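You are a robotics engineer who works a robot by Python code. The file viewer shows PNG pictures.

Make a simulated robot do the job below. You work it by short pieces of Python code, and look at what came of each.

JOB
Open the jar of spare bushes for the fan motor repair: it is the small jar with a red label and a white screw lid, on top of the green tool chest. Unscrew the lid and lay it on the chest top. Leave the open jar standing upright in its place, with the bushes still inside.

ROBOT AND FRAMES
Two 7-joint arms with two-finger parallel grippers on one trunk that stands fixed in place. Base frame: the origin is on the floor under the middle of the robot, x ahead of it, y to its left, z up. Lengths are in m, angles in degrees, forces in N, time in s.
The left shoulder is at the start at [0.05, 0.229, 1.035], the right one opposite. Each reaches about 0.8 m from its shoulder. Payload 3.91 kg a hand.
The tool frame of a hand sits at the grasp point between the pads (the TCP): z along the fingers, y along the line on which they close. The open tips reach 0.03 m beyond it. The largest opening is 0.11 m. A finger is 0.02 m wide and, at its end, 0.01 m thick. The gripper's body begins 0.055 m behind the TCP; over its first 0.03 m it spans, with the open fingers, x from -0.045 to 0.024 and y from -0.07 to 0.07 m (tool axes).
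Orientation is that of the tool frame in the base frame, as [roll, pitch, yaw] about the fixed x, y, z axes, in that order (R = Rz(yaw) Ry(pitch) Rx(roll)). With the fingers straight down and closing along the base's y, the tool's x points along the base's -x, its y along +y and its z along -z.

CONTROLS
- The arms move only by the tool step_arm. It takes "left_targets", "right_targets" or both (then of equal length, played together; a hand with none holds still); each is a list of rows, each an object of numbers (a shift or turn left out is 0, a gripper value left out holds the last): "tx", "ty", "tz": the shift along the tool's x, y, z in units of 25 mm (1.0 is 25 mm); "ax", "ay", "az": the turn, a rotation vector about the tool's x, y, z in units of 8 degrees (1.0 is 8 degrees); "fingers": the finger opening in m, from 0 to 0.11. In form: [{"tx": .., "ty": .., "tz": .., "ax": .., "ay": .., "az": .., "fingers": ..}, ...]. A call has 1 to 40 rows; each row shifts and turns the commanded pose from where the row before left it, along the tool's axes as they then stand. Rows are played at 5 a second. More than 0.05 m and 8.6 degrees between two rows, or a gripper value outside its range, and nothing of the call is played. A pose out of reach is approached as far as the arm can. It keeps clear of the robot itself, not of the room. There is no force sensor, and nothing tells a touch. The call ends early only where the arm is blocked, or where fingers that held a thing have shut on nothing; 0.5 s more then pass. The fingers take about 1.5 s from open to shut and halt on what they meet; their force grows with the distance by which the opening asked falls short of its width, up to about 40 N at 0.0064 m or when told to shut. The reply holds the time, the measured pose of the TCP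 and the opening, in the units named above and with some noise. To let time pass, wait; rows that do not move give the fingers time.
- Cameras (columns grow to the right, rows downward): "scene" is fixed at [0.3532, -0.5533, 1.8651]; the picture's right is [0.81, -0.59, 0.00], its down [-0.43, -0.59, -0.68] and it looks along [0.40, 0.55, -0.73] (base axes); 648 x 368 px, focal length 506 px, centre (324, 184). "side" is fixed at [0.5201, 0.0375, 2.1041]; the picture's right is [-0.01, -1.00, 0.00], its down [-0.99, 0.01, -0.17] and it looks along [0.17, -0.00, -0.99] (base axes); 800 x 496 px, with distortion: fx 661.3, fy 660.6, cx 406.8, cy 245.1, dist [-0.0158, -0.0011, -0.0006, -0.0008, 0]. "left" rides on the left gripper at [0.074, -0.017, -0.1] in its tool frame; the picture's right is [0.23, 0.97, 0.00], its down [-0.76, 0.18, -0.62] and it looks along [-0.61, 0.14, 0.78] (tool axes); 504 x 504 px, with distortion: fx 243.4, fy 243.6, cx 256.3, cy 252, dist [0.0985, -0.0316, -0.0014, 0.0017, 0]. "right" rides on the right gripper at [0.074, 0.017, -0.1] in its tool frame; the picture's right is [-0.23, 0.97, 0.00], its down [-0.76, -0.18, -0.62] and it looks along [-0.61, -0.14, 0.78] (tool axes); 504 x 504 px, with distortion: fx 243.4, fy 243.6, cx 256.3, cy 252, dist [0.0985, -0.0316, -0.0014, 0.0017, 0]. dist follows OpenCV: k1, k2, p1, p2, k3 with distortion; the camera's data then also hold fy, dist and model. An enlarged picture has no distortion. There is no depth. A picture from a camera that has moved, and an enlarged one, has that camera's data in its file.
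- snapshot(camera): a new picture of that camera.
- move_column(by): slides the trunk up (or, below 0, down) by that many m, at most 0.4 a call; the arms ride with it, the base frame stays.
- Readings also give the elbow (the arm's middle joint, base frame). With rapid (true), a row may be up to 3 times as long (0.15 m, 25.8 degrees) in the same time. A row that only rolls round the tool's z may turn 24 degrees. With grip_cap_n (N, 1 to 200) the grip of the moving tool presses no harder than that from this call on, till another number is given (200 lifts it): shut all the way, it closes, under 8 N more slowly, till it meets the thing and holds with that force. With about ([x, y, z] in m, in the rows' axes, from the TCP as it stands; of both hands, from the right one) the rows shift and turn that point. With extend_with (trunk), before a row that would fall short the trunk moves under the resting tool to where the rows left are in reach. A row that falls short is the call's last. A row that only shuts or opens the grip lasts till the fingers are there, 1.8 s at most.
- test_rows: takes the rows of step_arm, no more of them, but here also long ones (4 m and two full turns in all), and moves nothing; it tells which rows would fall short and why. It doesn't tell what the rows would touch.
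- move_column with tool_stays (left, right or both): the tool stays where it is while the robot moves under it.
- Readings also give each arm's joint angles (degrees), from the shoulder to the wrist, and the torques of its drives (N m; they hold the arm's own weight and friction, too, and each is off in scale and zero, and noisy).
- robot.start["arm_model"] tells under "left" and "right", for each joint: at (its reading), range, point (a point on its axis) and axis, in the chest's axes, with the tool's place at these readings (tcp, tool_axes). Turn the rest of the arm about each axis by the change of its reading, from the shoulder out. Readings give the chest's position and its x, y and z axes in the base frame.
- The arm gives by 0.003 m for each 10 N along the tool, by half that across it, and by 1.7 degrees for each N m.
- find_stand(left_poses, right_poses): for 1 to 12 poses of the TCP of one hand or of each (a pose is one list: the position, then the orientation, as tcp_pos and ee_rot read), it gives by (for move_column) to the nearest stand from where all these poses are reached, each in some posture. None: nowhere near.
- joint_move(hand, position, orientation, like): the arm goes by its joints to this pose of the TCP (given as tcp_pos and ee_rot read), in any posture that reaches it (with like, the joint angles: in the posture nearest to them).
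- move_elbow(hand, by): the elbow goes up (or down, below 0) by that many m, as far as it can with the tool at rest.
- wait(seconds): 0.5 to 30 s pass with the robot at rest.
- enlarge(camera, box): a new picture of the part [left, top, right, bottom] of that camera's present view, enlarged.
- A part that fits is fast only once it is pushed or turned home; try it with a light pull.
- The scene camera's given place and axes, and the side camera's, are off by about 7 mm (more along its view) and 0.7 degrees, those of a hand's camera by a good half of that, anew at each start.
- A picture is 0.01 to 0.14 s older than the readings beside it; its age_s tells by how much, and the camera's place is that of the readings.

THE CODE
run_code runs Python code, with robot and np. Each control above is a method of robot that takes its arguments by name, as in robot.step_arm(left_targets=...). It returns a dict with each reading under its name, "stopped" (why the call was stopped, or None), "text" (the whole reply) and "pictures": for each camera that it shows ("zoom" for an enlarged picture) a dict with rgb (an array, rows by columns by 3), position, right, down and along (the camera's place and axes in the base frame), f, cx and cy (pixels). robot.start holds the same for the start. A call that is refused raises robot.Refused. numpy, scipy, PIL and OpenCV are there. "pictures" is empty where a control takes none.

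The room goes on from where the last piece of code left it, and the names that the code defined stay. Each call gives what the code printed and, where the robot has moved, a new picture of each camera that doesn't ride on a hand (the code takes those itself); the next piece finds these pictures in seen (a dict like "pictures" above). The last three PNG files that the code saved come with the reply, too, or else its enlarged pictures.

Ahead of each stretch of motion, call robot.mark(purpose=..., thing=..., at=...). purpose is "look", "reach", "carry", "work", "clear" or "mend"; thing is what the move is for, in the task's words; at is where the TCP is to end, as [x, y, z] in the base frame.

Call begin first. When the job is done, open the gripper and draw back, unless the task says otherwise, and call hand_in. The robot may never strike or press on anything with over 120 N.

Request:
begin()

```text
The code runs in /workdir/runs/start0.
time: 0.0
left_tcp_pos: [0.3501, 0.2954, 1.2477]
left_ee_rot: [180.0, 0.0, 179.9]
left_width: 0.1099
left_joint angles: [-8.3, 146.2, 38.4, 75.6, 144.9, -115.2, 23.6]
left_joint torques: [8.31, 6.86, 2.12, -5.18, -0.03, 0.0, 0.01]
left_elbow: [0.1063, 0.3875, 1.2952]
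right_tcp_pos: [0.2859, -0.0525, 1.2644]
right_ee_rot: [179.9, 0.0, 179.9]
right_width: 0.1099
right_joint angles: [155.1, 16.0, -96.9, 74.3, -29.6, 115.2, -111.0]
right_joint torques: [7.17, 0.79, 2.88, -3.74, 0.1, -0.03, 0.0]
right_elbow: [0.1805, -0.2942, 1.3102]
trunk travel left (down, up): [-0.255, 0.248]
chest position: [-0.0001, -0.0006, 1.0359]
chest axes: [[1.0, 0.0004, 0.0], [-0.0004, 1.0, 0.0], [0.0, 0.0, 1.0]]
at 0 s; pictures: scene, side
```

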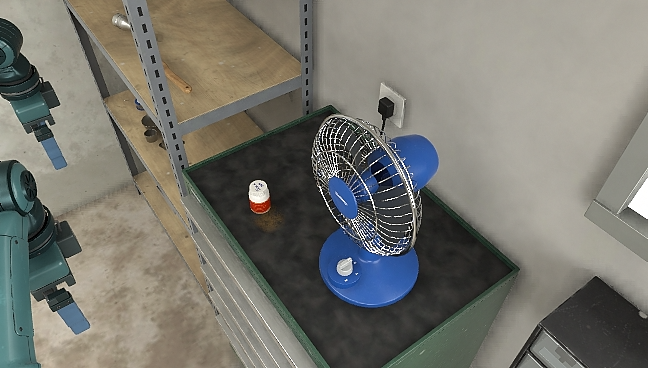

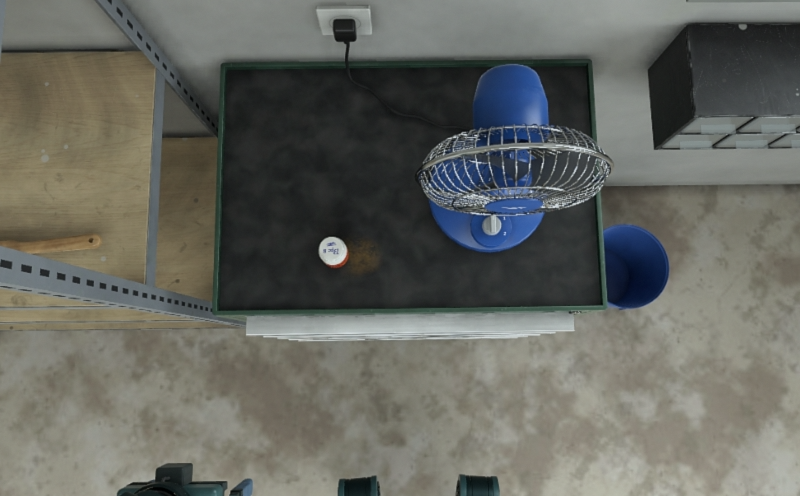

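```python
import json
from PIL import Image
print({k:v for k,v in robot.start.items() if k not in('pictures','text')})
for c,p in robot.start['pictures'].items(): print(c,{k:v for k,v in p.items() if k!='rgb'})
z1=robot.enlarge(camera='scene',box=[225,168,295,228])['pictures']['zoom']
z2=robot.enlarge(camera='side',box=[293,222,373,282])['pictures']['zoom']
for n,z in (('z1',z1),('z2',z2)):
    print({k:v for k,v in z.items() if k!='rgb'},z['rgb'].shape); Image.fromarray(z['rgb']).save(n+'.png')
```

```text
{'stopped': None, 'time': 0.0, 'left_tcp_pos': [0.3501, 0.2954, 1.2477], 'left_ee_rot': [180.0, 0.0, 179.9], 'left_width': 0.1099, 'left_joint angles': [-8.3, 146.2, 38.4, 75.6, 144.9, -115.2, 23.6], 'left_joint torques': [8.31, 6.86, 2.12, -5.18, -0.03, 0.0, 0.01], 'left_elbow': [0.1063, 0.3875, 1.2952], 'right_tcp_pos': [0.2859, -0.0525, 1.2644], 'right_ee_rot': [179.9, 0.0, 179.9], 'right_width': 0.1099, 'right_joint angles': [155.1, 16.0, -96.9, 74.3, -29.6, 115.2, -111.0], 'right_joint torques': [7.17, 0.79, 2.88, -3.74, 0.1, -0.03, 0.0], 'right_elbow': [0.1805, -0.2942, 1.3102], 'trunk travel left (down, up)': [-0.255, 0.248], 'chest position': [-0.0001, -0.0006, 1.0359], 'chest axes': [[1.0, 0.0004, 0.0], [-0.0004, 1.0, 0.0], [0.0, 0.0, 1.0]], 'arm_model': {'left': {'at': [-8.3, 146.23, 38.41, 75.65, 144.89, -115.17, 23.62], 'range': [[-66.0, 170.0], [-23.0, 147.0], [-147.0, 147.0], [2.0, 144.0], [-164.0, 164.0], [-115.0, 115.0], [-172.0, 172.0]], 'point': [[0.05, 0.1646, 0.0], [0.05, 0.229, 0.0], [0.0612, 0.2807, 0.0765], [0.1037, 0.391, 0.2596], [0.1816, 0.3695, 0.3152], [0.3507, 0.2955, 0.402], [0.3507, 0.2955, 0.347]], 'axis': [[0.0, -1.0, 0.0], [0.9895, 0.0, -0.1444], [-0.1201, -0.5559, -0.8226], [0.5519, 0.6514, -0.5207], [-0.8292, 0.3626, -0.4253], [-0.4007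, -0.9162, 0.0002], [0.0, 0.0002, 1.0]], 'slides': [False, False, False, False, False, False, False], 'tcp': [0.3507, 0.2955, 0.212], 'tool_axes': [[-1.0, 0.0001, 0.0], [0.0001, 1.0, -0.0002], [0.0, -0.0002, -1.0]]}, 'right': {'at': [155.11, 16.0, -96.87, 74.3, -29.63, 115.16, -110.97], 'range': [[-66.0, 170.0], [-23.0, 147.0], [-147.0, 147.0], [2.0, 144.0], [-164.0, 164.0], [-115.0, 115.0], [-172.0, 172.0]], 'point': [[0.05, -0.1646, 0.0], [0.05, -0.229, 0.0], [0.0876, -0.2546, 0.0811], [0.1799, -0.2953, 0.2743], [0.2176, -0.2248, 0.3309], [0.2839, -0.0525, 0.4179], [0.2839, -0.0525, 0.3629]], 'axis': [[0.0, -1.0, 0.0], [0.9071, 0.0, -0.4209], [0.4046, -0.2756, 0.872], [-0.8867, 0.115, 0.4477], [0.3248, 0.8442, 0.4264], [-0.9334, 0.3588, 0.0007], [-0.0001, 0.0015, -1.0]], 'slides': [False, False, False, False, False, False, False], 'tcp': [0.2839, -0.0523, 0.2279], 'tool_axes': [[-1.0, 0.0009, 0.0001], [0.0009, 1.0, 0.0015], [-0.0001, 0.0015, -1.0]]}}}
scene {'position': array([ 0.3532, -0.5533,  1.8651]), 'right': array([ 0.8089, -0.5879,  0.    ]), 'down': array([-0.431 , -0.593 , -0.6802]), 'along': array([ 0.3999,  0.5502, -0.733 ]), 'f': 505.5, 'cx': 324.0, 'cy': 184.0, 'age_s': 0.102}
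right {'position': array([ 0.2106, -0.0352,  1.3633]), 'right': array([0.2278, 0.9737, 0.0013]), 'down': array([ 0.7613, -0.179 ,  0.6231]), 'along': array([ 0.607 , -0.141 , -0.7821]), 'f': 243.4, 'cx': 256.3, 'cy': 252.0, 'fy': 243.6, 'dist': array([ 0.0985, -0.0316, -0.0014,  0.0017,  0.    ]), 'model': 'radial', 'age_s': 0.027}
left {'position': array([0.2764, 0.2789, 1.3483]), 'right': array([-2.285e-01,  9.736e-01, -4.000e-04]), 'down': array([0.761 , 0.1789, 0.6237]), 'along': array([ 0.6073,  0.1422, -0.7817]), 'f': 243.4, 'cx': 256.3, 'cy': 252.0, 'fy': 243.6, 'dist': array([ 0.0985, -0.0316, -0.0014,  0.0017,  0.    ]), 'model': 'radial', 'age_s': 0.021}
side {'position': array([0.5201, 0.0375, 2.1041]), 'right': array([-0.0146, -0.9999,  0.    ]), 'down': array([-0.9856,  0.0144, -0.1683]), 'along': array([ 0.1683, -0.0025, -0.9857]), 'f': 661.3, 'cx': 406.8, 'cy': 245.1, 'fy': 660.6, 'dist': array([-0.0158, -0.0011, -0.0006, -0.0008,  0.    ]), 'model': 'radial', 'age_s': 0.073}
{'position': array([ 0.3532, -0.5533,  1.8651]), 'right': array([ 0.8089, -0.5879,  0.    ]), 'down': array([-0.431 , -0.593 , -0.6802]), 'along': array([ 0.3999,  0.5502, -0.733 ]), 'f': 3100.6, 'cx': 716.5, 'cy': 98.1, 'age_s': 0.102} (368, 648, 3)
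{'position': array([0.5201, 0.0375, 2.1041]), 'right': array([-0.0146, -0.9999,  0.    ]), 'down': array([-0.9856,  0.0144, -0.1683]), 'along': array([ 0.1683, -0.0025, -0.9857]), 'f': 5493.5, 'cx': 1012.9, 'cy': 191.9, 'age_s': 0.073} (499, 800, 3)
at 0 s; pictures: z1.png, z2.png
```

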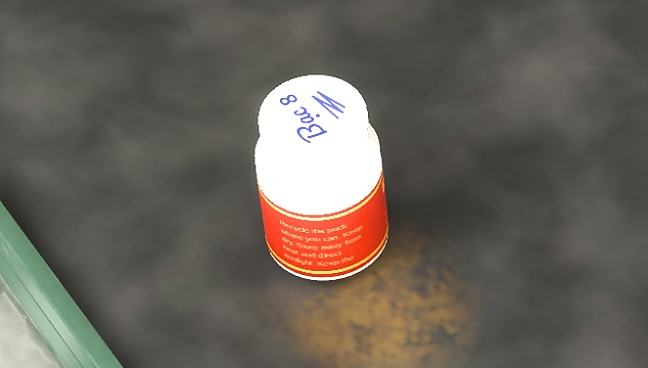

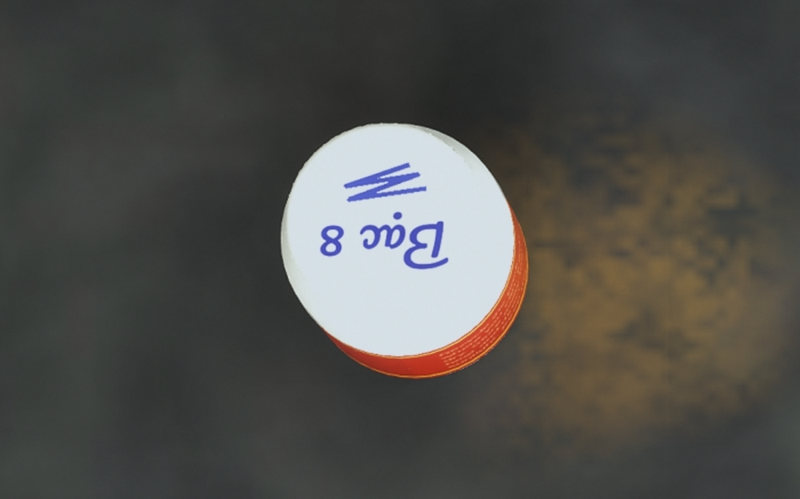

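```python
P0={}
for c in ('left','right','scene','side'):
    P0[c]=robot.snapshot(camera=c)['pictures'][c]
Image.fromarray(P0['left']['rgb']).resize((1008,1008),Image.LANCZOS).save('l.png')
Image.fromarray(P0['right']['rgb']).resize((1008,1008),Image.LANCZOS).save('r.png')
```

```text
at 0 s; pictures: l.png, r.png
```

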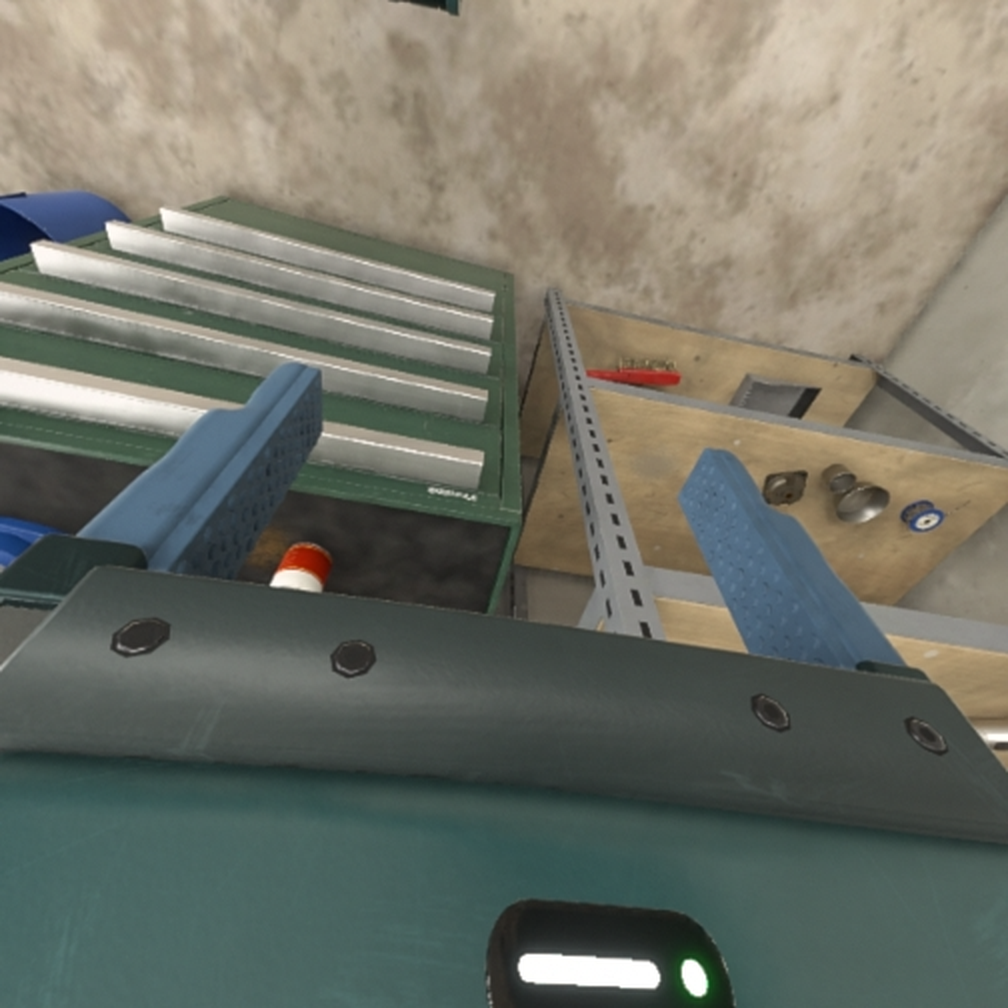

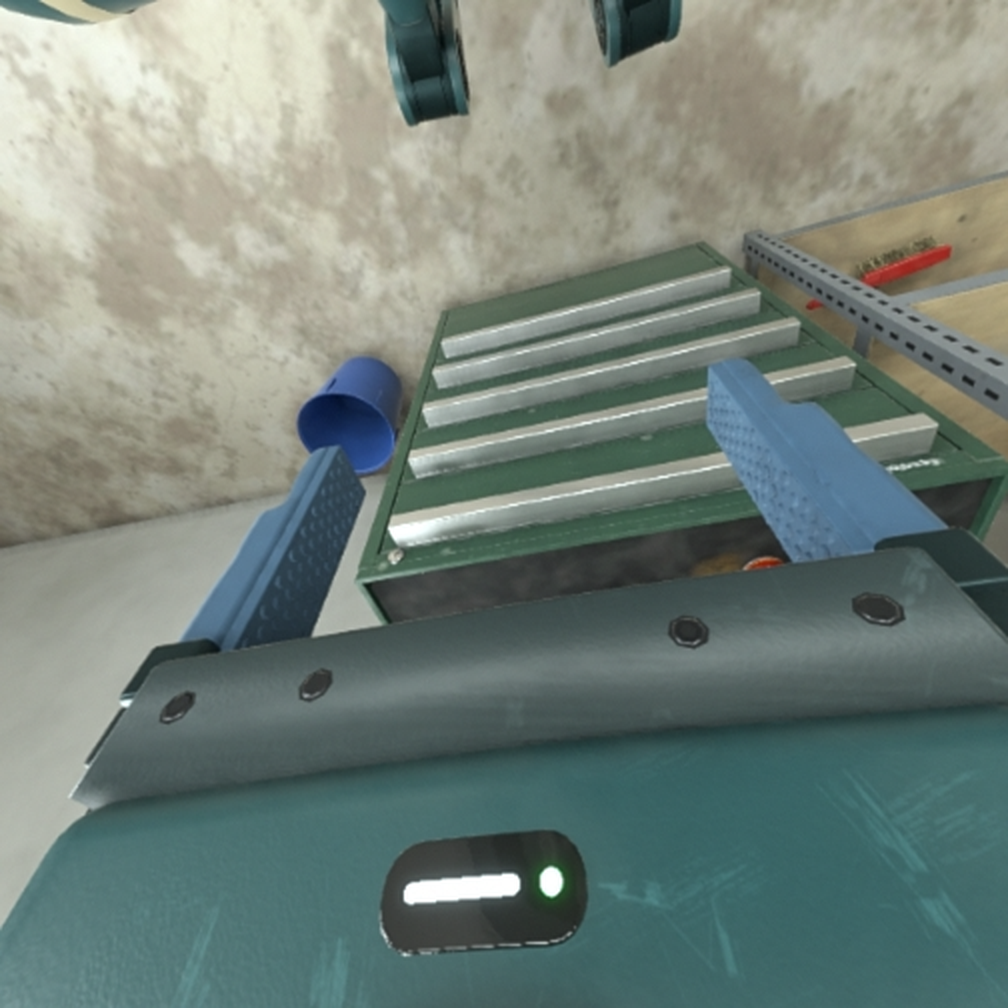

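```python
import cv2
from scipy.spatial.transform import Rotation as Rot
def ray(p,u,v):
    f=p['f'];fy=p.get('fy',f)
    if 'dist' in p and p['dist'] is not None:
        K=np.array([[f,0,p['cx']],[0,fy,p['cy']],[0,0,1.]])
        x,y=cv2.undistortPoints(np.array([[[u,v]]],float),K,np.array(p['dist'],float))[0,0]
    else: x,y=(u-p['cx'])/f,(v-p['cy'])/fy
    d=np.array(p['right'])*x+np.array(p['down'])*y+np.array(p['along'])
    return np.array(p['position'],float),d/np.linalg.norm(d)
def proj(p,X):
    X=np.atleast_2d(X)-np.array(p['position'])
    c=np.stack([X@np.array(p['right']),X@np.array(p['down']),X@np.array(p['along'])],1)
    f=p['f'];fy=p.get('fy',f)
    K=np.array([[f,0,p['cx']],[0,fy,p['cy']],[0,0,1.]])
    d=np.array(p['dist'],float) if p.get('dist') is not None else np.zeros(5)
    return cv2.projectPoints(c,np.zeros(3),np.zeros(3),K,d)[0][:,0]
def tri(rs):
    A=np.zeros((3,3));b=np.zeros(3)
    for o,d in rs:
        M=np.eye(3)-np.outer(d,d);A+=M;b+=M@o
    X=np.linalg.solve(A,b)
    return X,[float(np.linalg.norm(np.cross(X-o,d)).round(4)) for o,d in rs]
def onz(r,z):
    o,d=r;return o+d*(z-o[2])/d[2]
np.set_printoptions(precision=4,suppress=True)
# text '8' and dot
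print('8',tri([ray(z1,288,100),ray(z2,332,241)]))
print('dot',tri([ray(z1,314,113),ray(z2,397,216)]))
print('FL',tri([ray(P0['scene'],183,169),ray(P0['side'],214,313),ray(P0['left'],521/2,518/2)]))
print('BL',tri([ray(P0['scene'],331,105),ray(P0['side'],221,62)]))
print('BR',tri([ray(P0['scene'],519,268),ray(P0['side'],592,59)]))
print('FR',tri([ray(P0['right'],358/2,580/2),ray(P0['side'],607,309)]))
z3=robot.enlarge(camera='left',box=[110,240,194,324])['pictures']['zoom']
Image.fromarray(z3['rgb']).save('z3.png')
z4=robot.enlarge(camera='scene',box=[160,120,340,250])['pictures']['zoom']
Image.fromarray(z4['rgb']).save('z4.png')
z5=robot.enlarge(camera='side',box=[170,190,410,350])['pictures']['zoom']
Image.fromarray(z5['rgb']).save('z5.png')
```

```text
8 (array([0.6912, 0.1728, 1.0199]), [0.0063, 0.0063])
dot (array([0.6953, 0.1597, 1.0219]), [0.0067, 0.0067])
FL (array([0.5939, 0.366 , 0.9653]), [0.0059, 0.0071, 0.0053])
BL (array([1.0636, 0.3786, 0.9448]), [0.0069, 0.0069])
BR (array([ 1.0565, -0.3119,  0.9488]), [0.0085, 0.0085])
FR (array([ 0.5973, -0.3135,  0.9574]), [0.0025, 0.0025])
at 0 s; pictures: z3.png, z4.png, z5.png
```

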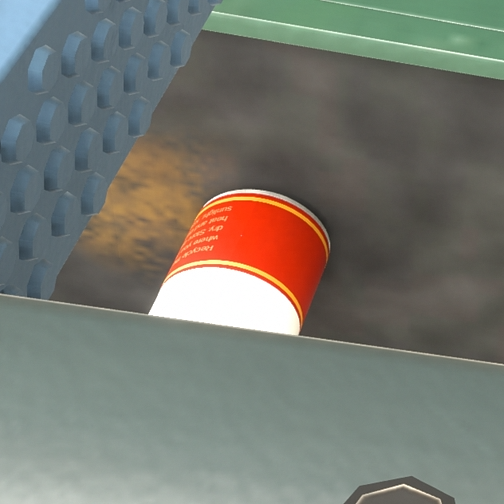

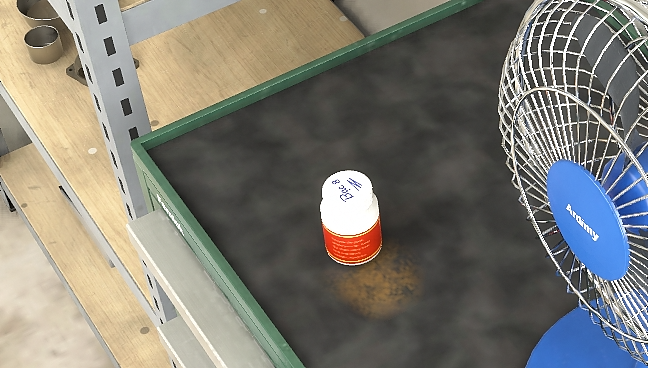

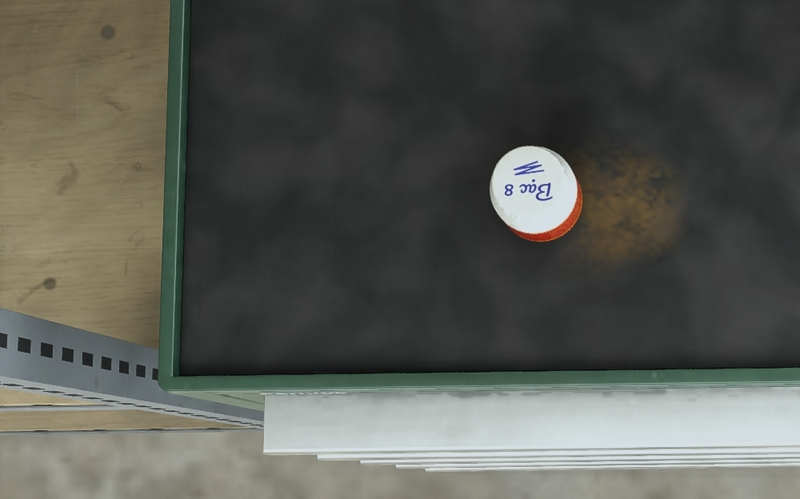

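```python
z6=robot.enlarge(camera='scene',box=[0,50,110,180])['pictures']['zoom']
z7=robot.enlarge(camera='scene',box=[0,200,130,345])['pictures']['zoom']
z8=robot.enlarge(camera='side',box=[105,406,265,496])['pictures']['zoom']
for n,z in (('z6',z6),('z7',z7),('z8',z8)):
    im=Image.fromarray(z['rgb']);im.resize((im.width*2,im.height*2),Image.LANCZOS).save(n+'.png');print(z['f'],z['cx'],z['cy'],z['rgb'].shape)
```

```text
1431.1 917.2 379.3 (368, 648, 3)
1283.0 822.3 -40.6 (368, 648, 3)
3280.0 1504.1 -777.3 (499, 800, 3)
at 0 s; pictures: z6.png, z7.png, z8.png
```

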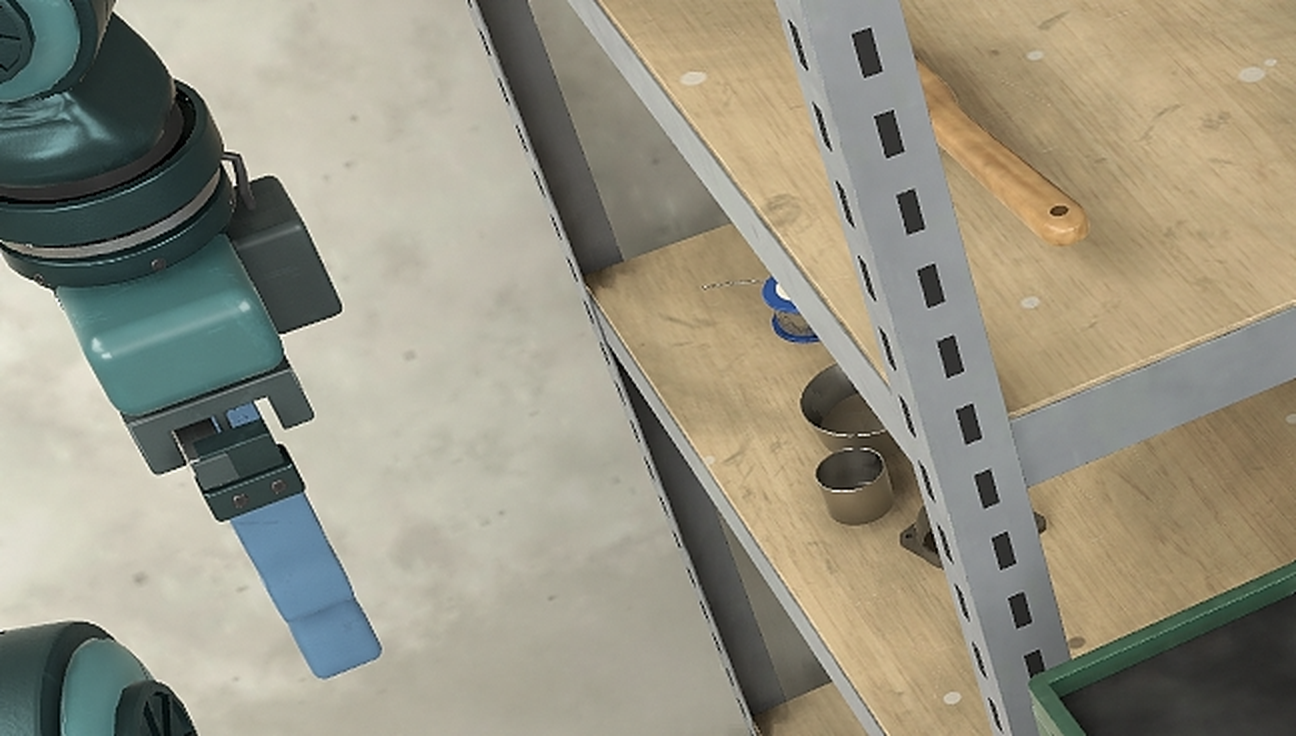

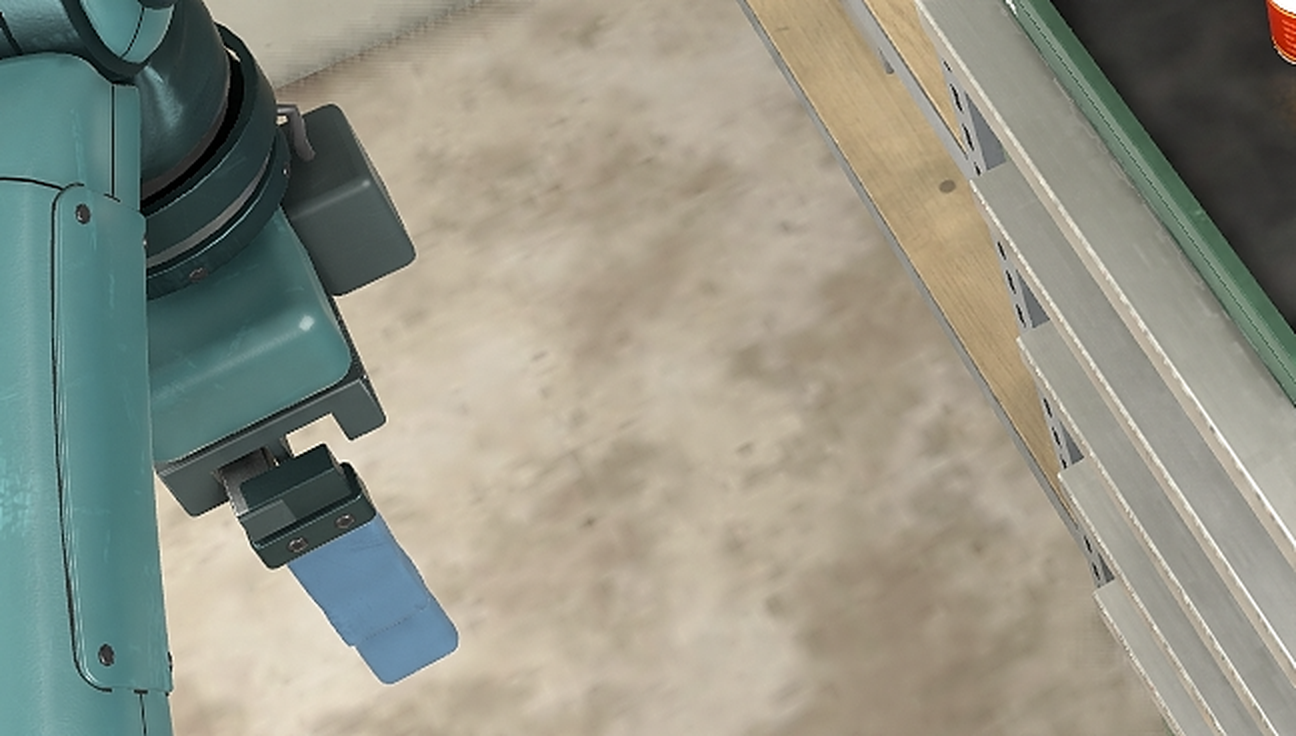

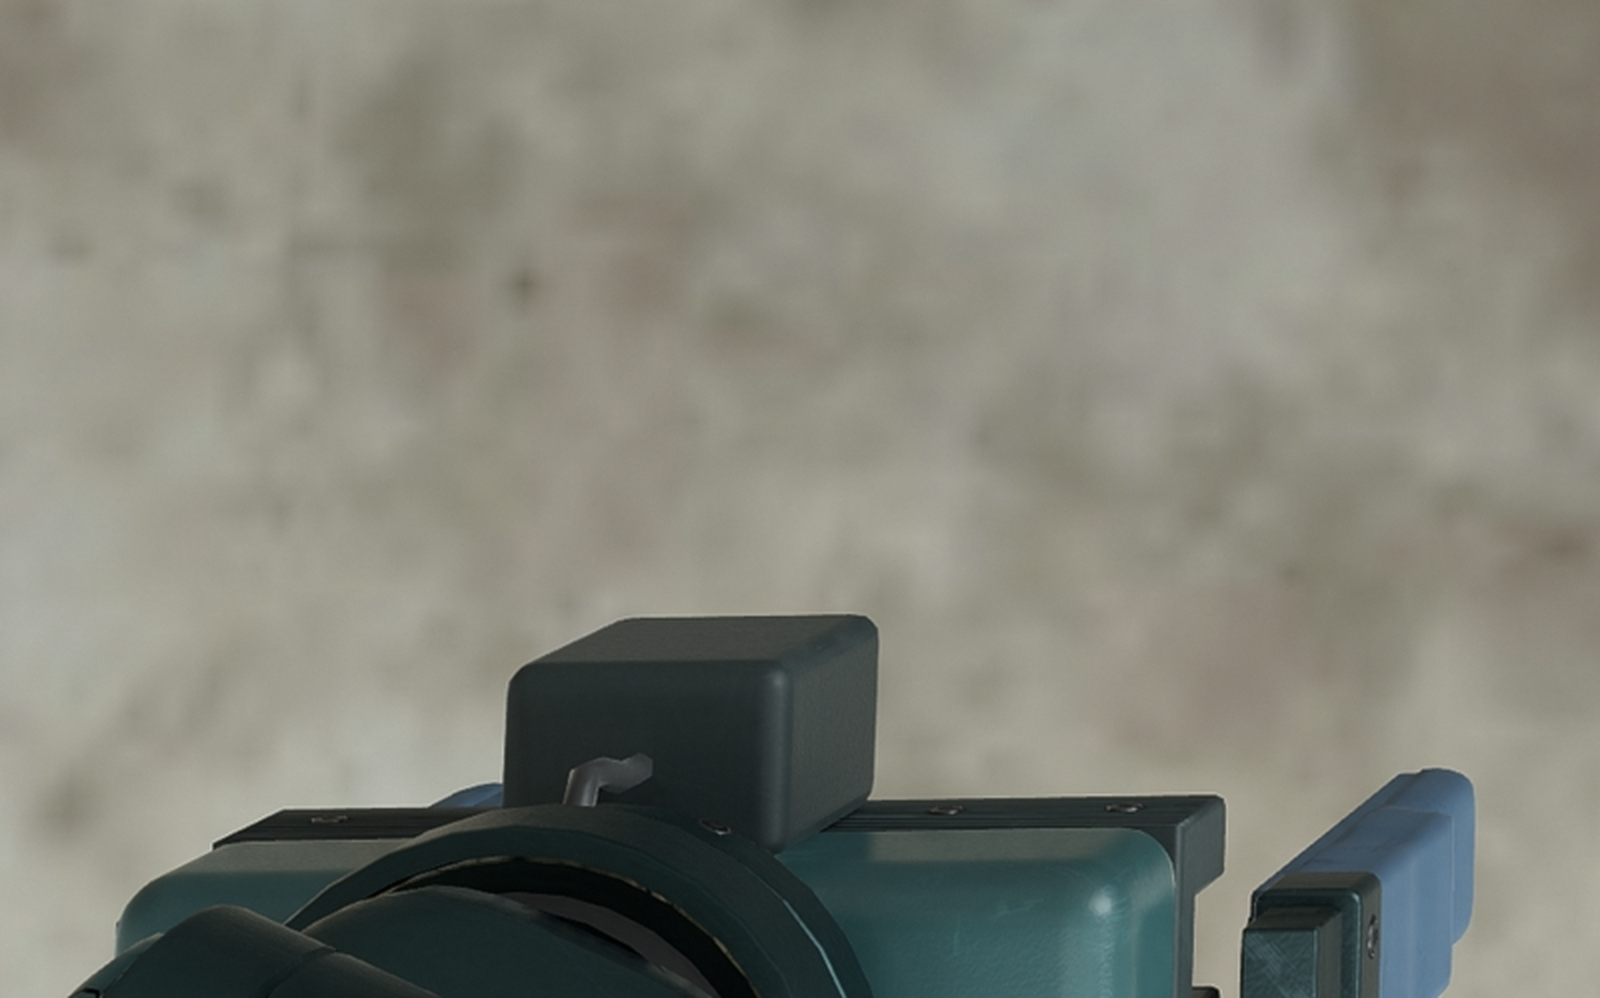

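```python
S=robot.start
def pose(r,h): return np.array(r[h+'_tcp_pos']),Rot.from_euler('xyz',r[h+'_ee_rot'],degrees=True).as_matrix()
pl,Rl=pose(S,'left');pr,Rr=pose(S,'right')
def ontool(r,p,R,axis,val):
    o,d=r;o=R.T@(o-p);d=R.T@d;return o+d*(val-o[axis])/d[axis]
print('L tip',proj(z6,pl+Rl@np.array([0,-.065,.03]))*2,'obs 352,668')
print('R tip',proj(z7,pr+Rr@np.array([0,-.065,.03]))*2,'obs 422,668')
print('L tip side',proj(z8,pl+Rl@np.array([-0.01,-.065,.03]))*2,'obs 1478,767')
for n,uv,y in [('tip',(352,668),-.065),('box lo',(343,312),-.017),('box hi',(295,212),-.017),('box in',(282,335),-.017),('rail',(315,419),-.06),('rail2',(155,474),-.06),('fbase',(302,493),-.07),('fbase2',(230,520),-.07)]:
    print(n,ontool(ray(z6,uv[0]/2,uv[1]/2),pl,Rl,1,y))
print(proj(P0['scene'],P0['left']['position']))
Z={}
def zoom(c,u,v,w,h=None):
    h=h or w
    H,W=P0[c]['rgb'].shape[:2]
    l=int(min(max(u-w/2,0),W-w));t=int(min(max(v-h/2,0),H-h))
    return robot.enlarge(camera=c,box=[l,t,l+w,t+h])['pictures']['zoom']
req=[('FL','scene',183,169),('FL','side',214,313),('FL','left',260,259),('BL','scene',331,105),('BL','side',221,62),('BR','scene',519,268),('BR','side',592,59),('FR','right',179,290),('FR','side',607,309)]
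tiles=[];OFF={}
for n,c,u,v in req:
    z=zoom(c,u,v,84,62 if c=='scene' else 84);Z[n,c]=z
    o,d=ray(P0[c],u,v);uu,vv=proj(z,o+d)[0];l,t=int(uu-80),int(vv-80);OFF[n,c]=(l,t)
    tiles.append(cv2.resize(z['rgb'][t:t+160,l:l+160],(400,400),interpolation=cv2.INTER_CUBIC))
Image.fromarray(np.vstack([np.hstack(tiles[i:i+3]) for i in (0,3,6)])).save('t.png')
```

```text
L tip [[368.1379 685.8538]] obs 352,668
R tip [[463.6286 677.5938]] obs 422,668
L tip side [[1531.3529  846.5338]] obs 1478,767
tip [ 0.0016 -0.065   0.021 ]
box lo [-0.0431 -0.017  -0.0681]
box hi [-0.0432 -0.017  -0.1054]
box in [-0.0248 -0.017  -0.0678]
rail [-0.0215 -0.06   -0.0658]
rail2 [ 0.0231 -0.06   -0.0674]
fbase [-0.009  -0.07   -0.0504]
fbase2 [ 0.0115 -0.07   -0.0506]
[[-21.8151 115.7203]]
at 0 s; pictures: t.png
```

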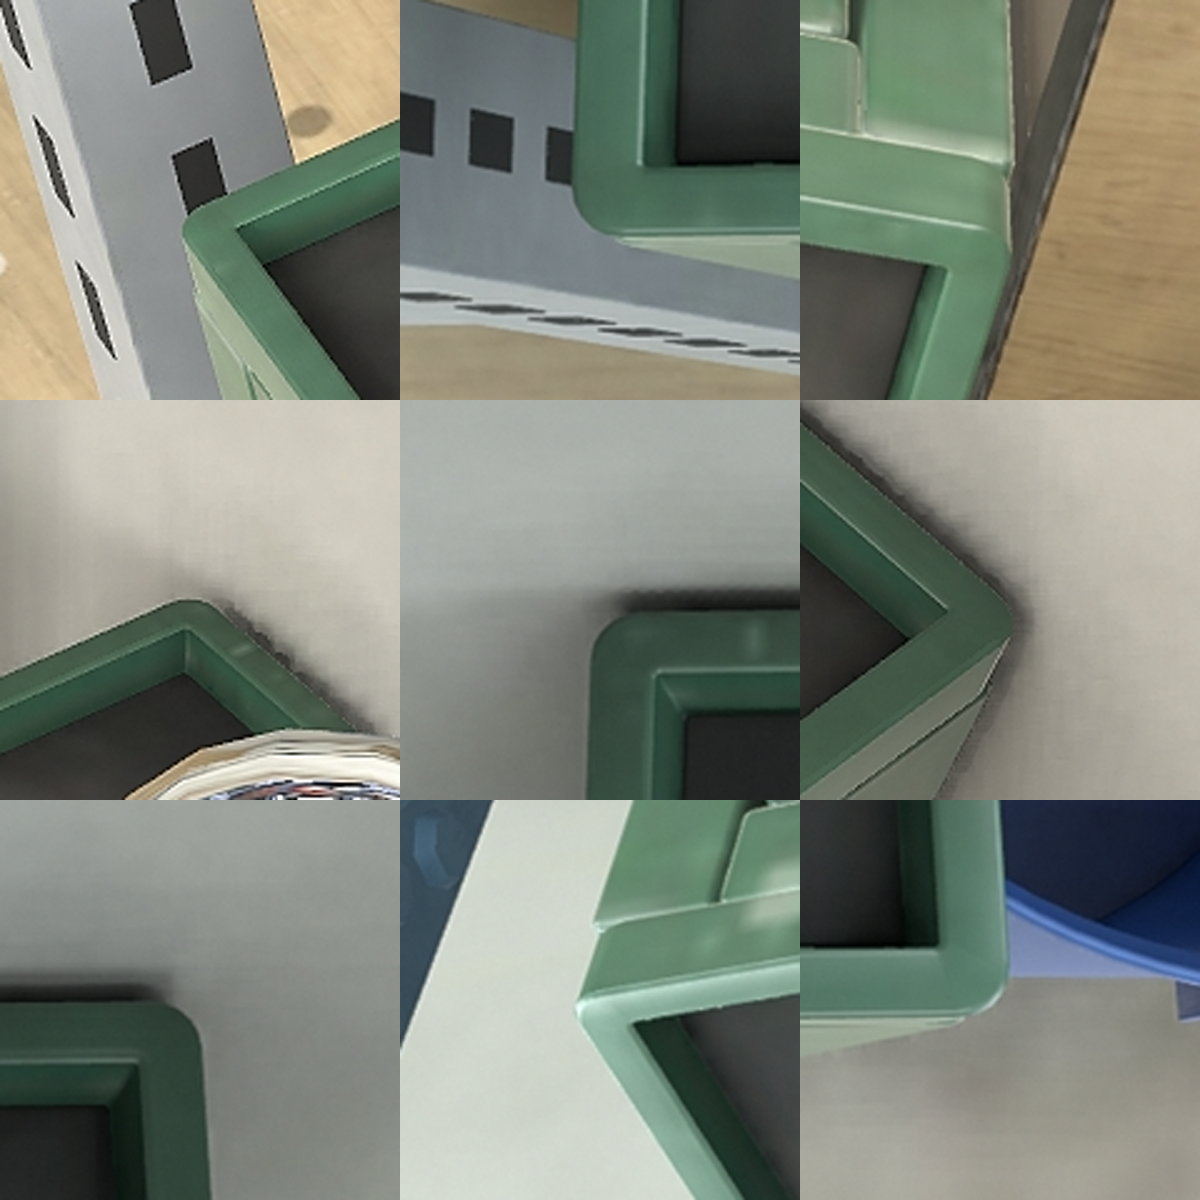

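```python
from scipy.optimize import least_squares
obs=[] # (cam,pic,u,v,name or xyz,sigma_rad)
def T(n,c,u,v,name=None):
    l,t=OFF[n,c];obs.append((c,Z[n,c],l+u/2.5,t+v/2.5,name or n,0.0006 if c in('scene','side') else 0.0012))
T('FL','scene',234,229);T('FL','side',239,167);T('FL','left',148,267)
T('BL','scene',187,229);T('BL','side',254,272);T('BL','scene',187,272,'BLb');T('BL','side',287,316,'BLb')
T('BR','scene',150,210);T('BR','side',140,262);T('FR','right',232,222);T('FR','side',141,149)
obs+= [('scene',z1,288,100,'8',.0006),('side',z2,332,241,'8',.0006),('scene',z1,314,113,'dot',.0006),('side',z2,397,216,'dot',.0006)]
obs+= [('scene',z6,176,334,pl+Rl@np.array([0,-.063,.03]),.002),('scene',z7,211,334,pr+Rr@np.array([0,-.063,.03]),.002),('side',z8,1474/2,770/2,pl+Rl@np.array([-.01,-.063,.027]),.003)]
obs+= [('left',P0['left'],161,200.5,pl+Rl@np.array([0,-.055,.029]),.008),('left',P0['left'],346.2,236.2,pl+Rl@np.array([0,.055,.029]),.008),
       ('right',P0['right'],176.5,234,pr+Rr@np.array([0,-.055,.029]),.008),('right',P0['right'],354,197.5,pr+Rr@np.array([0,.055,.029]),.008)]
CAMS=['scene','side','left','right']
def corr(p,e):
    M=np.stack([p['right'],p['down'],p['along']],1)
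    M2=M@Rot.from_rotvec(e[3:]).as_matrix();q=dict(p)
    q['position']=np.array(p['position'])+M@e[:3];q['right'],q['down'],q['along']=M2.T;return q
def BA(obs,verbose=True):
    names=sorted({o[4] for o in obs if isinstance(o[4],str)})
    X0=[tri([ray(o[1],o[2],o[3]) for o in obs if isinstance(o[4],str) and o[4]==n])[0] for n in names]
    def un(x): return {c:x[6*i:6*i+6] for i,c in enumerate(CAMS)},{n:x[24+3*i:27+3*i] for i,n in enumerate(names)}
    def res(x):
        E,X=un(x);r=[]
        for c,p,u,v,n,s in obs:
            o,d=ray(corr(p,E[c]),u,v);Y=(X[n] if isinstance(n,str) else n)-o
            r+=list(np.cross(Y/np.linalg.norm(Y),d)/s)
        for c in CAMS:
            k=1 if c in('scene','side') else .55
            r+=list(E[c][:3]/(np.array([.005,.005,.008])*k))+list(E[c][3:]/(np.radians(.5)*k))
        for n in('BL','BR','FR'): r.append((X[n][2]-X['FL'][2])/.0003)
        r.append((X['8'][2]-X['dot'][2])/.0003)
        r+=list((X['BLb']-X['BL'])[:2]/.0005)
        r+=list((X['FL']+X['BR']-X['FR']-X['BL'])[:2]/.0005);r.append((X['BL']-X['FL'])@(X['FR']-X['FL'])/.0004)
        return np.array(r)
    s=least_squares(res,np.r_[np.zeros(24),np.ravel(X0)]);E,X=un(s.x)
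    sd=np.sqrt(np.diag(np.linalg.inv(s.jac.T@s.jac)))
    if verbose:
        print('cost',s.cost,np.linalg.norm(s.fun[:3*len(obs)].reshape(-1,3),axis=1).round(1))
        for c in CAMS: print(c,E[c][:3],np.degrees(E[c][3:]))
        for i,n in enumerate(names): print(n,X[n],sd[24+3*i:27+3*i])
    return E,X
E,X=BA(obs)
for n,z in (('z1',z1),('z2',z2)):
    a=z['rgb'].astype(float)
    g=a.mean(2); lo,hi=(235,255) if n=='z1' else (200,240)
    im=np.clip((g-lo)/(hi-lo),0,1)*255
    c=im[60:300,200:440] if n=='z1' else im[100:400,250:550]
    Image.fromarray(c.astype(np.uint8)).resize((960,960) if n=='z1' else (900,900),Image.BICUBIC).save(n+'c.png')
```

```text
cost 7.171233131792008 [0.2 0.4 0.2 0.5 0.6 0.5 0.8 0.1 0.2 0.1 0.1 0.6 0.5 0.6 0.5 1.1 0.9 0.8
 0.5 0.9 0.3 0.1]
scene [0.0039 0.0024 0.0033] [ 0.2725  0.0574 -0.6026]
side [0.0018 0.003  0.0002] [-0.3787  0.3364  0.0288]
left [-0.0017 -0.0023  0.0037] [0.1492 0.0276 0.0399]
right [-0.0017  0.0016 -0.0013] [-0.0845 -0.0707 -0.0106]
8 [0.6847 0.1606 1.0342] [0.0024 0.0016 0.0026]
BL [1.0357 0.3511 0.9713] [0.0044 0.0026 0.003 ]
BLb [1.0357 0.351  0.96  ] [0.0045 0.0026 0.0034]
BR [ 1.0343 -0.3097  0.9713] [0.0048 0.0029 0.003 ]
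FL [0.5939 0.3522 0.9713] [0.0023 0.0019 0.003 ]
FR [ 0.5924 -0.3086  0.9713] [0.0027 0.0024 0.003 ]
dot [0.6892 0.1485 1.0342] [0.0024 0.0016 0.0026]
at 0 s; pictures: z1c.png, z2c.png
```

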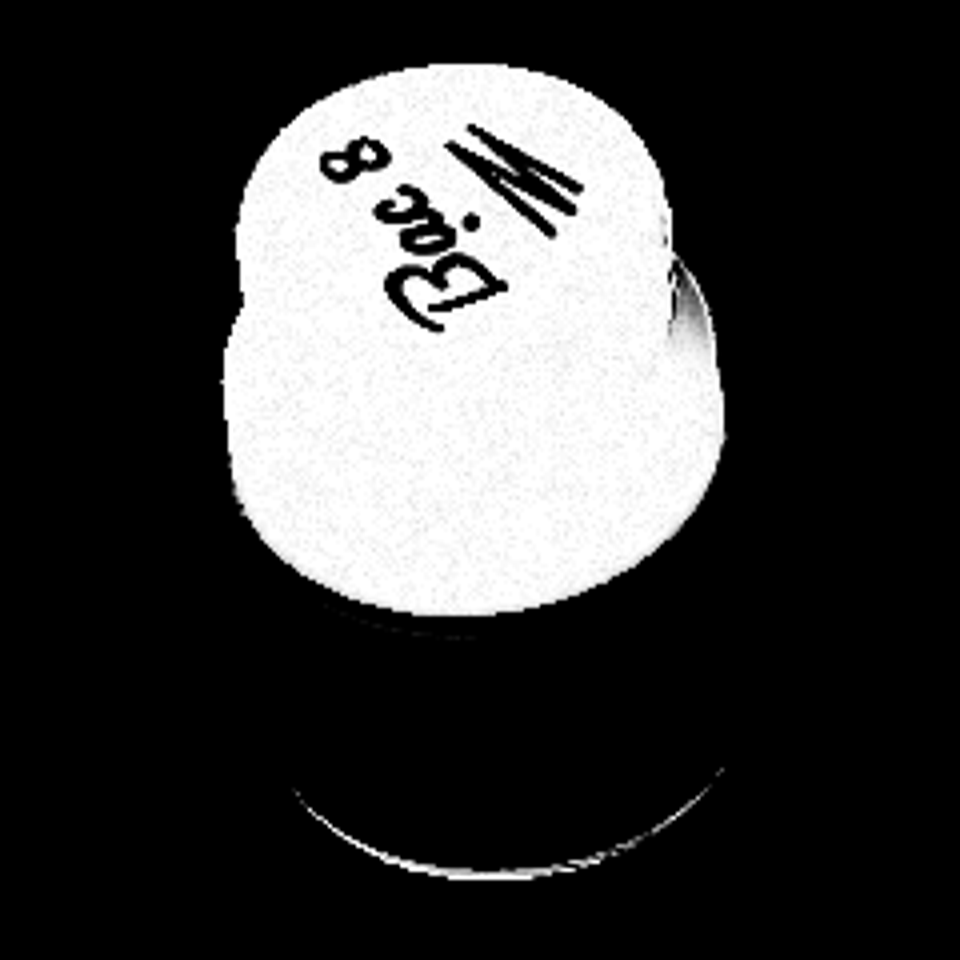

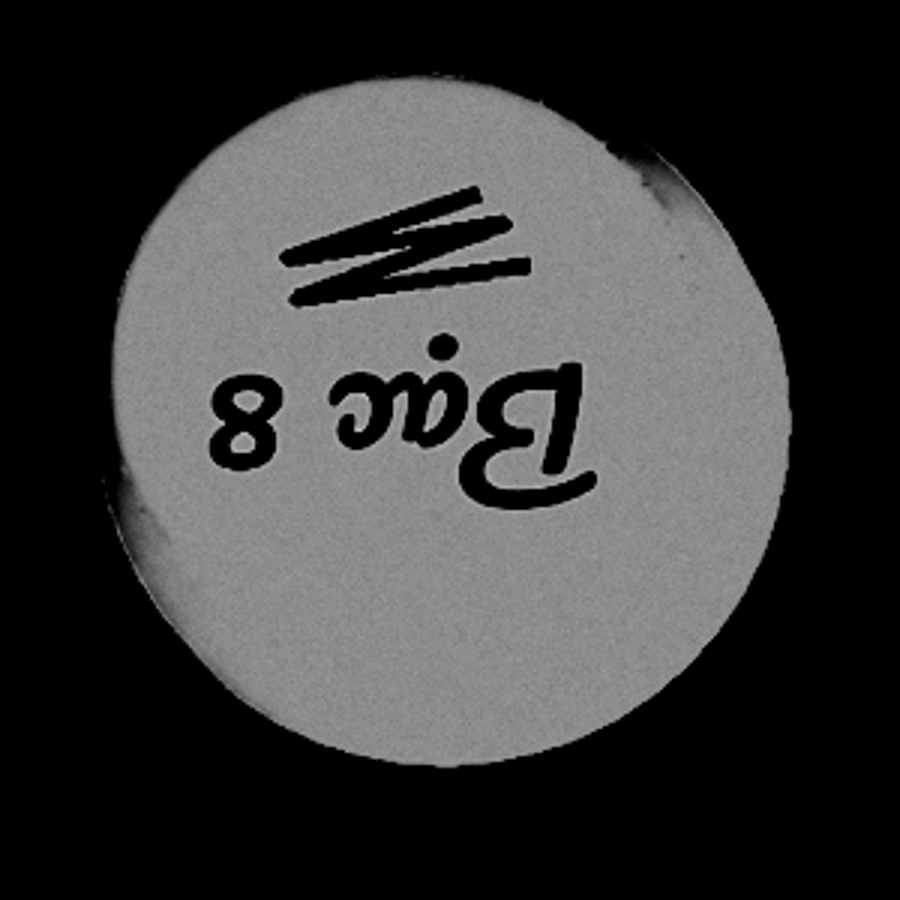

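```python
def circ(c,r,z,n=90):
    a=np.linspace(0,2*np.pi,n);return np.stack([c[0]+r*np.cos(a),c[1]+r*np.sin(a),np.full(n,z)],1)
def overlay(p,cam,curves,sc=3,crop=None):
    q=corr(p,E[cam]);im=cv2.resize(p['rgb'],None,fx=sc,fy=sc,interpolation=cv2.INTER_CUBIC).copy()
    cols=[(0,255,0),(0,200,255),(255,0,255),(0,0,255),(255,255,0),(0,255,200)]
    for i,cv in enumerate(curves):
        uv=(proj(q,cv)+.5)*sc-.5
        cv2.polylines(im,[np.round(uv*16).astype(np.int32)],False,cols[i%6],1,cv2.LINE_AA,4)
    if crop: im=im[crop[1]*sc:crop[3]*sc,crop[0]*sc:crop[2]*sc]
    return im
J=np.array([0.688,0.1502]);zt=0.960
cur=[circ(J,.0198,1.034),circ(J,.0198,1.020),circ(J,.0232,1.012),circ(J,.0232,.995),circ(J,.0232,zt)]
Image.fromarray(np.hstack([overlay(z1,'scene',cur,2,(170,30,470,330)),overlay(z2,'side',cur,2,(250,100,550,400)),overlay(z3,'left',cur,2,(90,120,390,420))])).save('o.png')
def eul(R): return Rot.from_matrix(R).as_euler('xyz',degrees=True)
def Rside(yaw,pitch,up=True):
    y,t=np.radians([yaw,pitch]);z=np.array([np.cos(y)*np.cos(t),np.sin(y)*np.cos(t),-np.sin(t)]);x=np.array([np.cos(y)*np.sin(t),np.sin(y)*np.sin(t),np.cos(t)])*(1 if up else -1)
    return np.stack([x,np.cross(z,x),z],1)
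def Rdown(yaw): return Rot.from_euler('xyz',[180,0,180+yaw],degrees=True).as_matrix()
def PP(p,R): return [float(v) for v in list(p)+list(eul(R))]
for x in(.688,.66,.65,.64,.62):
    print(x,robot.find_stand(left_poses=[PP([x,.15,1.05],Rdown(0))])['text'])
print(robot.find_stand(right_poses=[PP([.68,.145,.995],Rside(35,15))])['text'])
```

```text
0.688 by: None
0.66 by: None
0.65 by: None
0.64 by: None
0.62 by: 0.2
by: 0.0
at 0 s; pictures: scene, side, o.png
```

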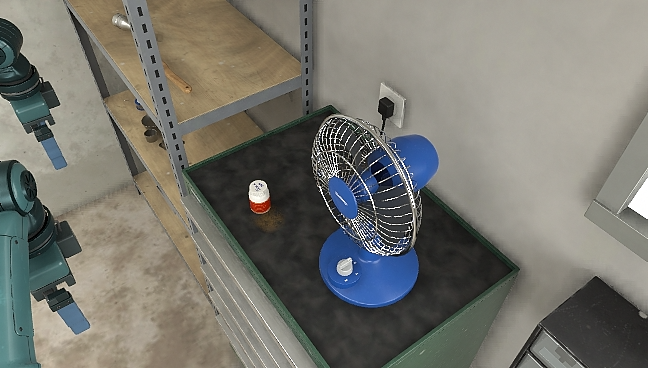

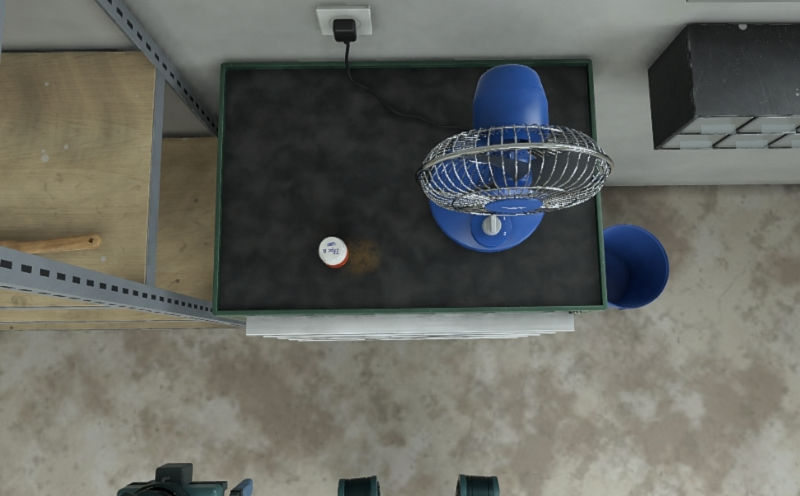

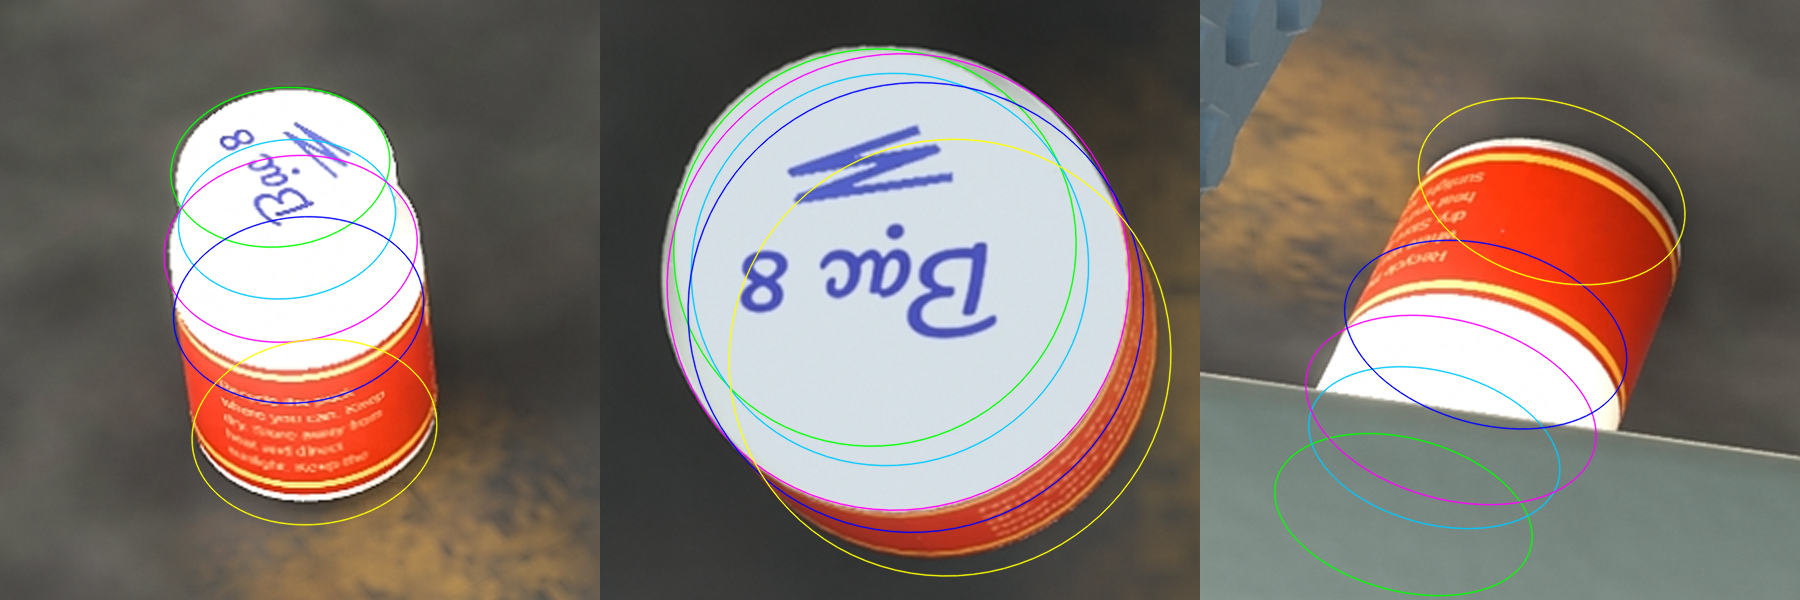

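```python
AM=S['arm_model']
def fk(h,q,full=False):
    m=AM[h];R=np.eye(3);t=np.zeros(3);pts=[]
    for i in range(7):
        a=np.array(m['axis'][i]);a=a/np.linalg.norm(a);p=np.array(m['point'][i])
        pts.append(R@p+t)
        Ri=Rot.from_rotvec(a*np.radians(q[i]-m['at'][i])).as_matrix()
        t=R@(p-Ri@p)+t;R=R@Ri
    P=R@np.array(m['tcp'])+t;Rt=R@np.array(m['tool_axes']).T
    return (P,Rt,np.array(pts)) if full else (P,Rt)
for j4 in (2,10,20,30,40,50):
    q=list(AM['left']['at']);q[3]=j4;pts=fk('left',q,1)[2];print(j4,np.linalg.norm(pts[5]-pts[1]).round(4))
def ik(h,p,R,q0,cz,w=1e-5):
    rg=np.array(AM[h]['range']);p=np.array(p)-[0,0,cz]
    def f(q):
        P,Rt=fk(h,q);return np.r_[P-p,.2*Rot.from_matrix(Rt@R.T).as_rotvec(),w*(q-q0)]
    s=least_squares(f,np.clip(q0,rg[:,0]+.1,rg[:,1]-.1),bounds=(rg[:,0],rg[:,1]),max_nfev=60)
    return s.x,np.linalg.norm(s.fun[:6])
rng=np.random.default_rng(0)
def sols(h,p,R,cz,n=25):
    rg=np.array(AM[h]['range']);out=[]
    for i in range(n):
        q,e=ik(h,p,R,np.array(AM[h]['at']) if i==0 else rng.uniform(rg[:,0],rg[:,1]),cz)
        if e<1e-3: print(i,q.round(0),'elbow',(fk(h,q,1)[2][3]+[0,0,cz]).round(2))
print('right side');sols('right',[.68,.145,.995],Rside(35,15),1.14)
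print('left top');sols('left',[.57,.12,1.08],Rdown(0),1.14,12)
def rowof(p0,R0,p1,R1,f=None):
    t=R0.T@(np.array(p1)-p0)/.025;a=np.degrees(Rot.from_matrix(R0.T@R1).as_rotvec())/8
    r=dict(zip(['tx','ty','tz','ax','ay','az'],map(float,np.r_[t,a])))
    if f is not None: r['fingers']=float(f)
    return r
print(robot.test_rows(left_targets=[rowof(pl,Rl,[.57,.12,1.08-.1],Rdown(0))])['text'])
for x in (.62,.63,.64,.65):
    print(x,robot.test_rows(left_targets=[rowof(pl,Rl,[x,.25,.99-.12],Rdown(0))])['text'])
```

```text
2 0.6107
10 0.6112
20 0.6077
30 0.5996
40 0.5869
50 0.5698
right side
0 [  62.   -6.  -57.   56. -164.   29.   31.] elbow [ 0.33 -0.18  1.01]
1 [ 105.  -16. -147.   56.   -7.  -21.  -24.] elbow [ 0.34 -0.13  1.2 ]
2 [  61.   -7.  -54.   56. -164.   29.   28.] elbow [ 0.32 -0.17  1.  ]
3 [  61.   -7.  -55.   56. -164.   29.   29.] elbow [ 0.32 -0.18  1.  ]
5 [  62.   -6.  -57.   56. -164.   29.   31.] elbow [ 0.33 -0.18  1.01]
6 [  61.   -7.  -55.   56. -164.   29.   29.] elbow [ 0.32 -0.17  1.  ]
7 [  61.   -7.  -56.   56. -164.   29.   29.] elbow [ 0.32 -0.18  1.  ]
11 [  66.   -4.  -65.   56. -164.   28.   41.] elbow [ 0.33 -0.19  1.02]
17 [ 49. -23. -19.  56.  10. -34. 170.] elbow [ 0.28 -0.1   0.97]
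18 [  60.   -8.  -53.   56.   16.  -29. -153.] elbow [ 0.32 -0.17  1.  ]
19 [ 105.  -16. -147.   56.   -7.  -21.  -24.] elbow [ 0.34 -0.13  1.2 ]
20 [  62.   -6.  -57.   56. -164.   29.   31.] elbow [ 0.33 -0.18  1.01]
left top
7 [  90.   15.  -61.   61.   74. -115.   42.] elbow [0.35 0.29 1.15]
11 [106.  18. -94.  61. 103. -98.  43.] elbow [0.34 0.31 1.22]
left hand would fall short: row 1 (row 1: joint 2 at its end (1 is at the shoulder); short by 0.147 m and 0.0 degrees; another posture of the arm reaches the last pose; with extend_with the robot looks for a place from which the rows are in reach)
0.62 left hand would fall short: row 1 (row 1: joint 1, 2 at its end (1 is at the shoulder); short by 0.081 m and 0.0 degrees; another posture of the arm reaches the last pose; with extend_with the robot looks for a place from which the rows are in reach)
0.63 left hand would fall short: row 1 (row 1: joint 1, 2 at its end (1 is at the shoulder); short by 0.094 m and 0.0 degrees; another posture of the arm reaches the last pose; with extend_with the robot looks for a place from which the rows are in reach)
0.64 left hand would fall short: row 1 (row 1: joint 1, 2 at its end (1 is at the shoulder); short by 0.108 m and 0.0 degrees; another posture of the arm reaches the last pose; with extend_with the robot looks for a place from which the rows are in reach)
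0.65 left hand would fall short: row 1 (row 1: joint 1, 2 at its end (1 is at the shoulder); short by 0.122 m and 0.0 degrees; another posture of the arm reaches the last pose; with extend_with the robot looks for a place from which the rows are in reach)
at 0 s; pictures: scene, side
```

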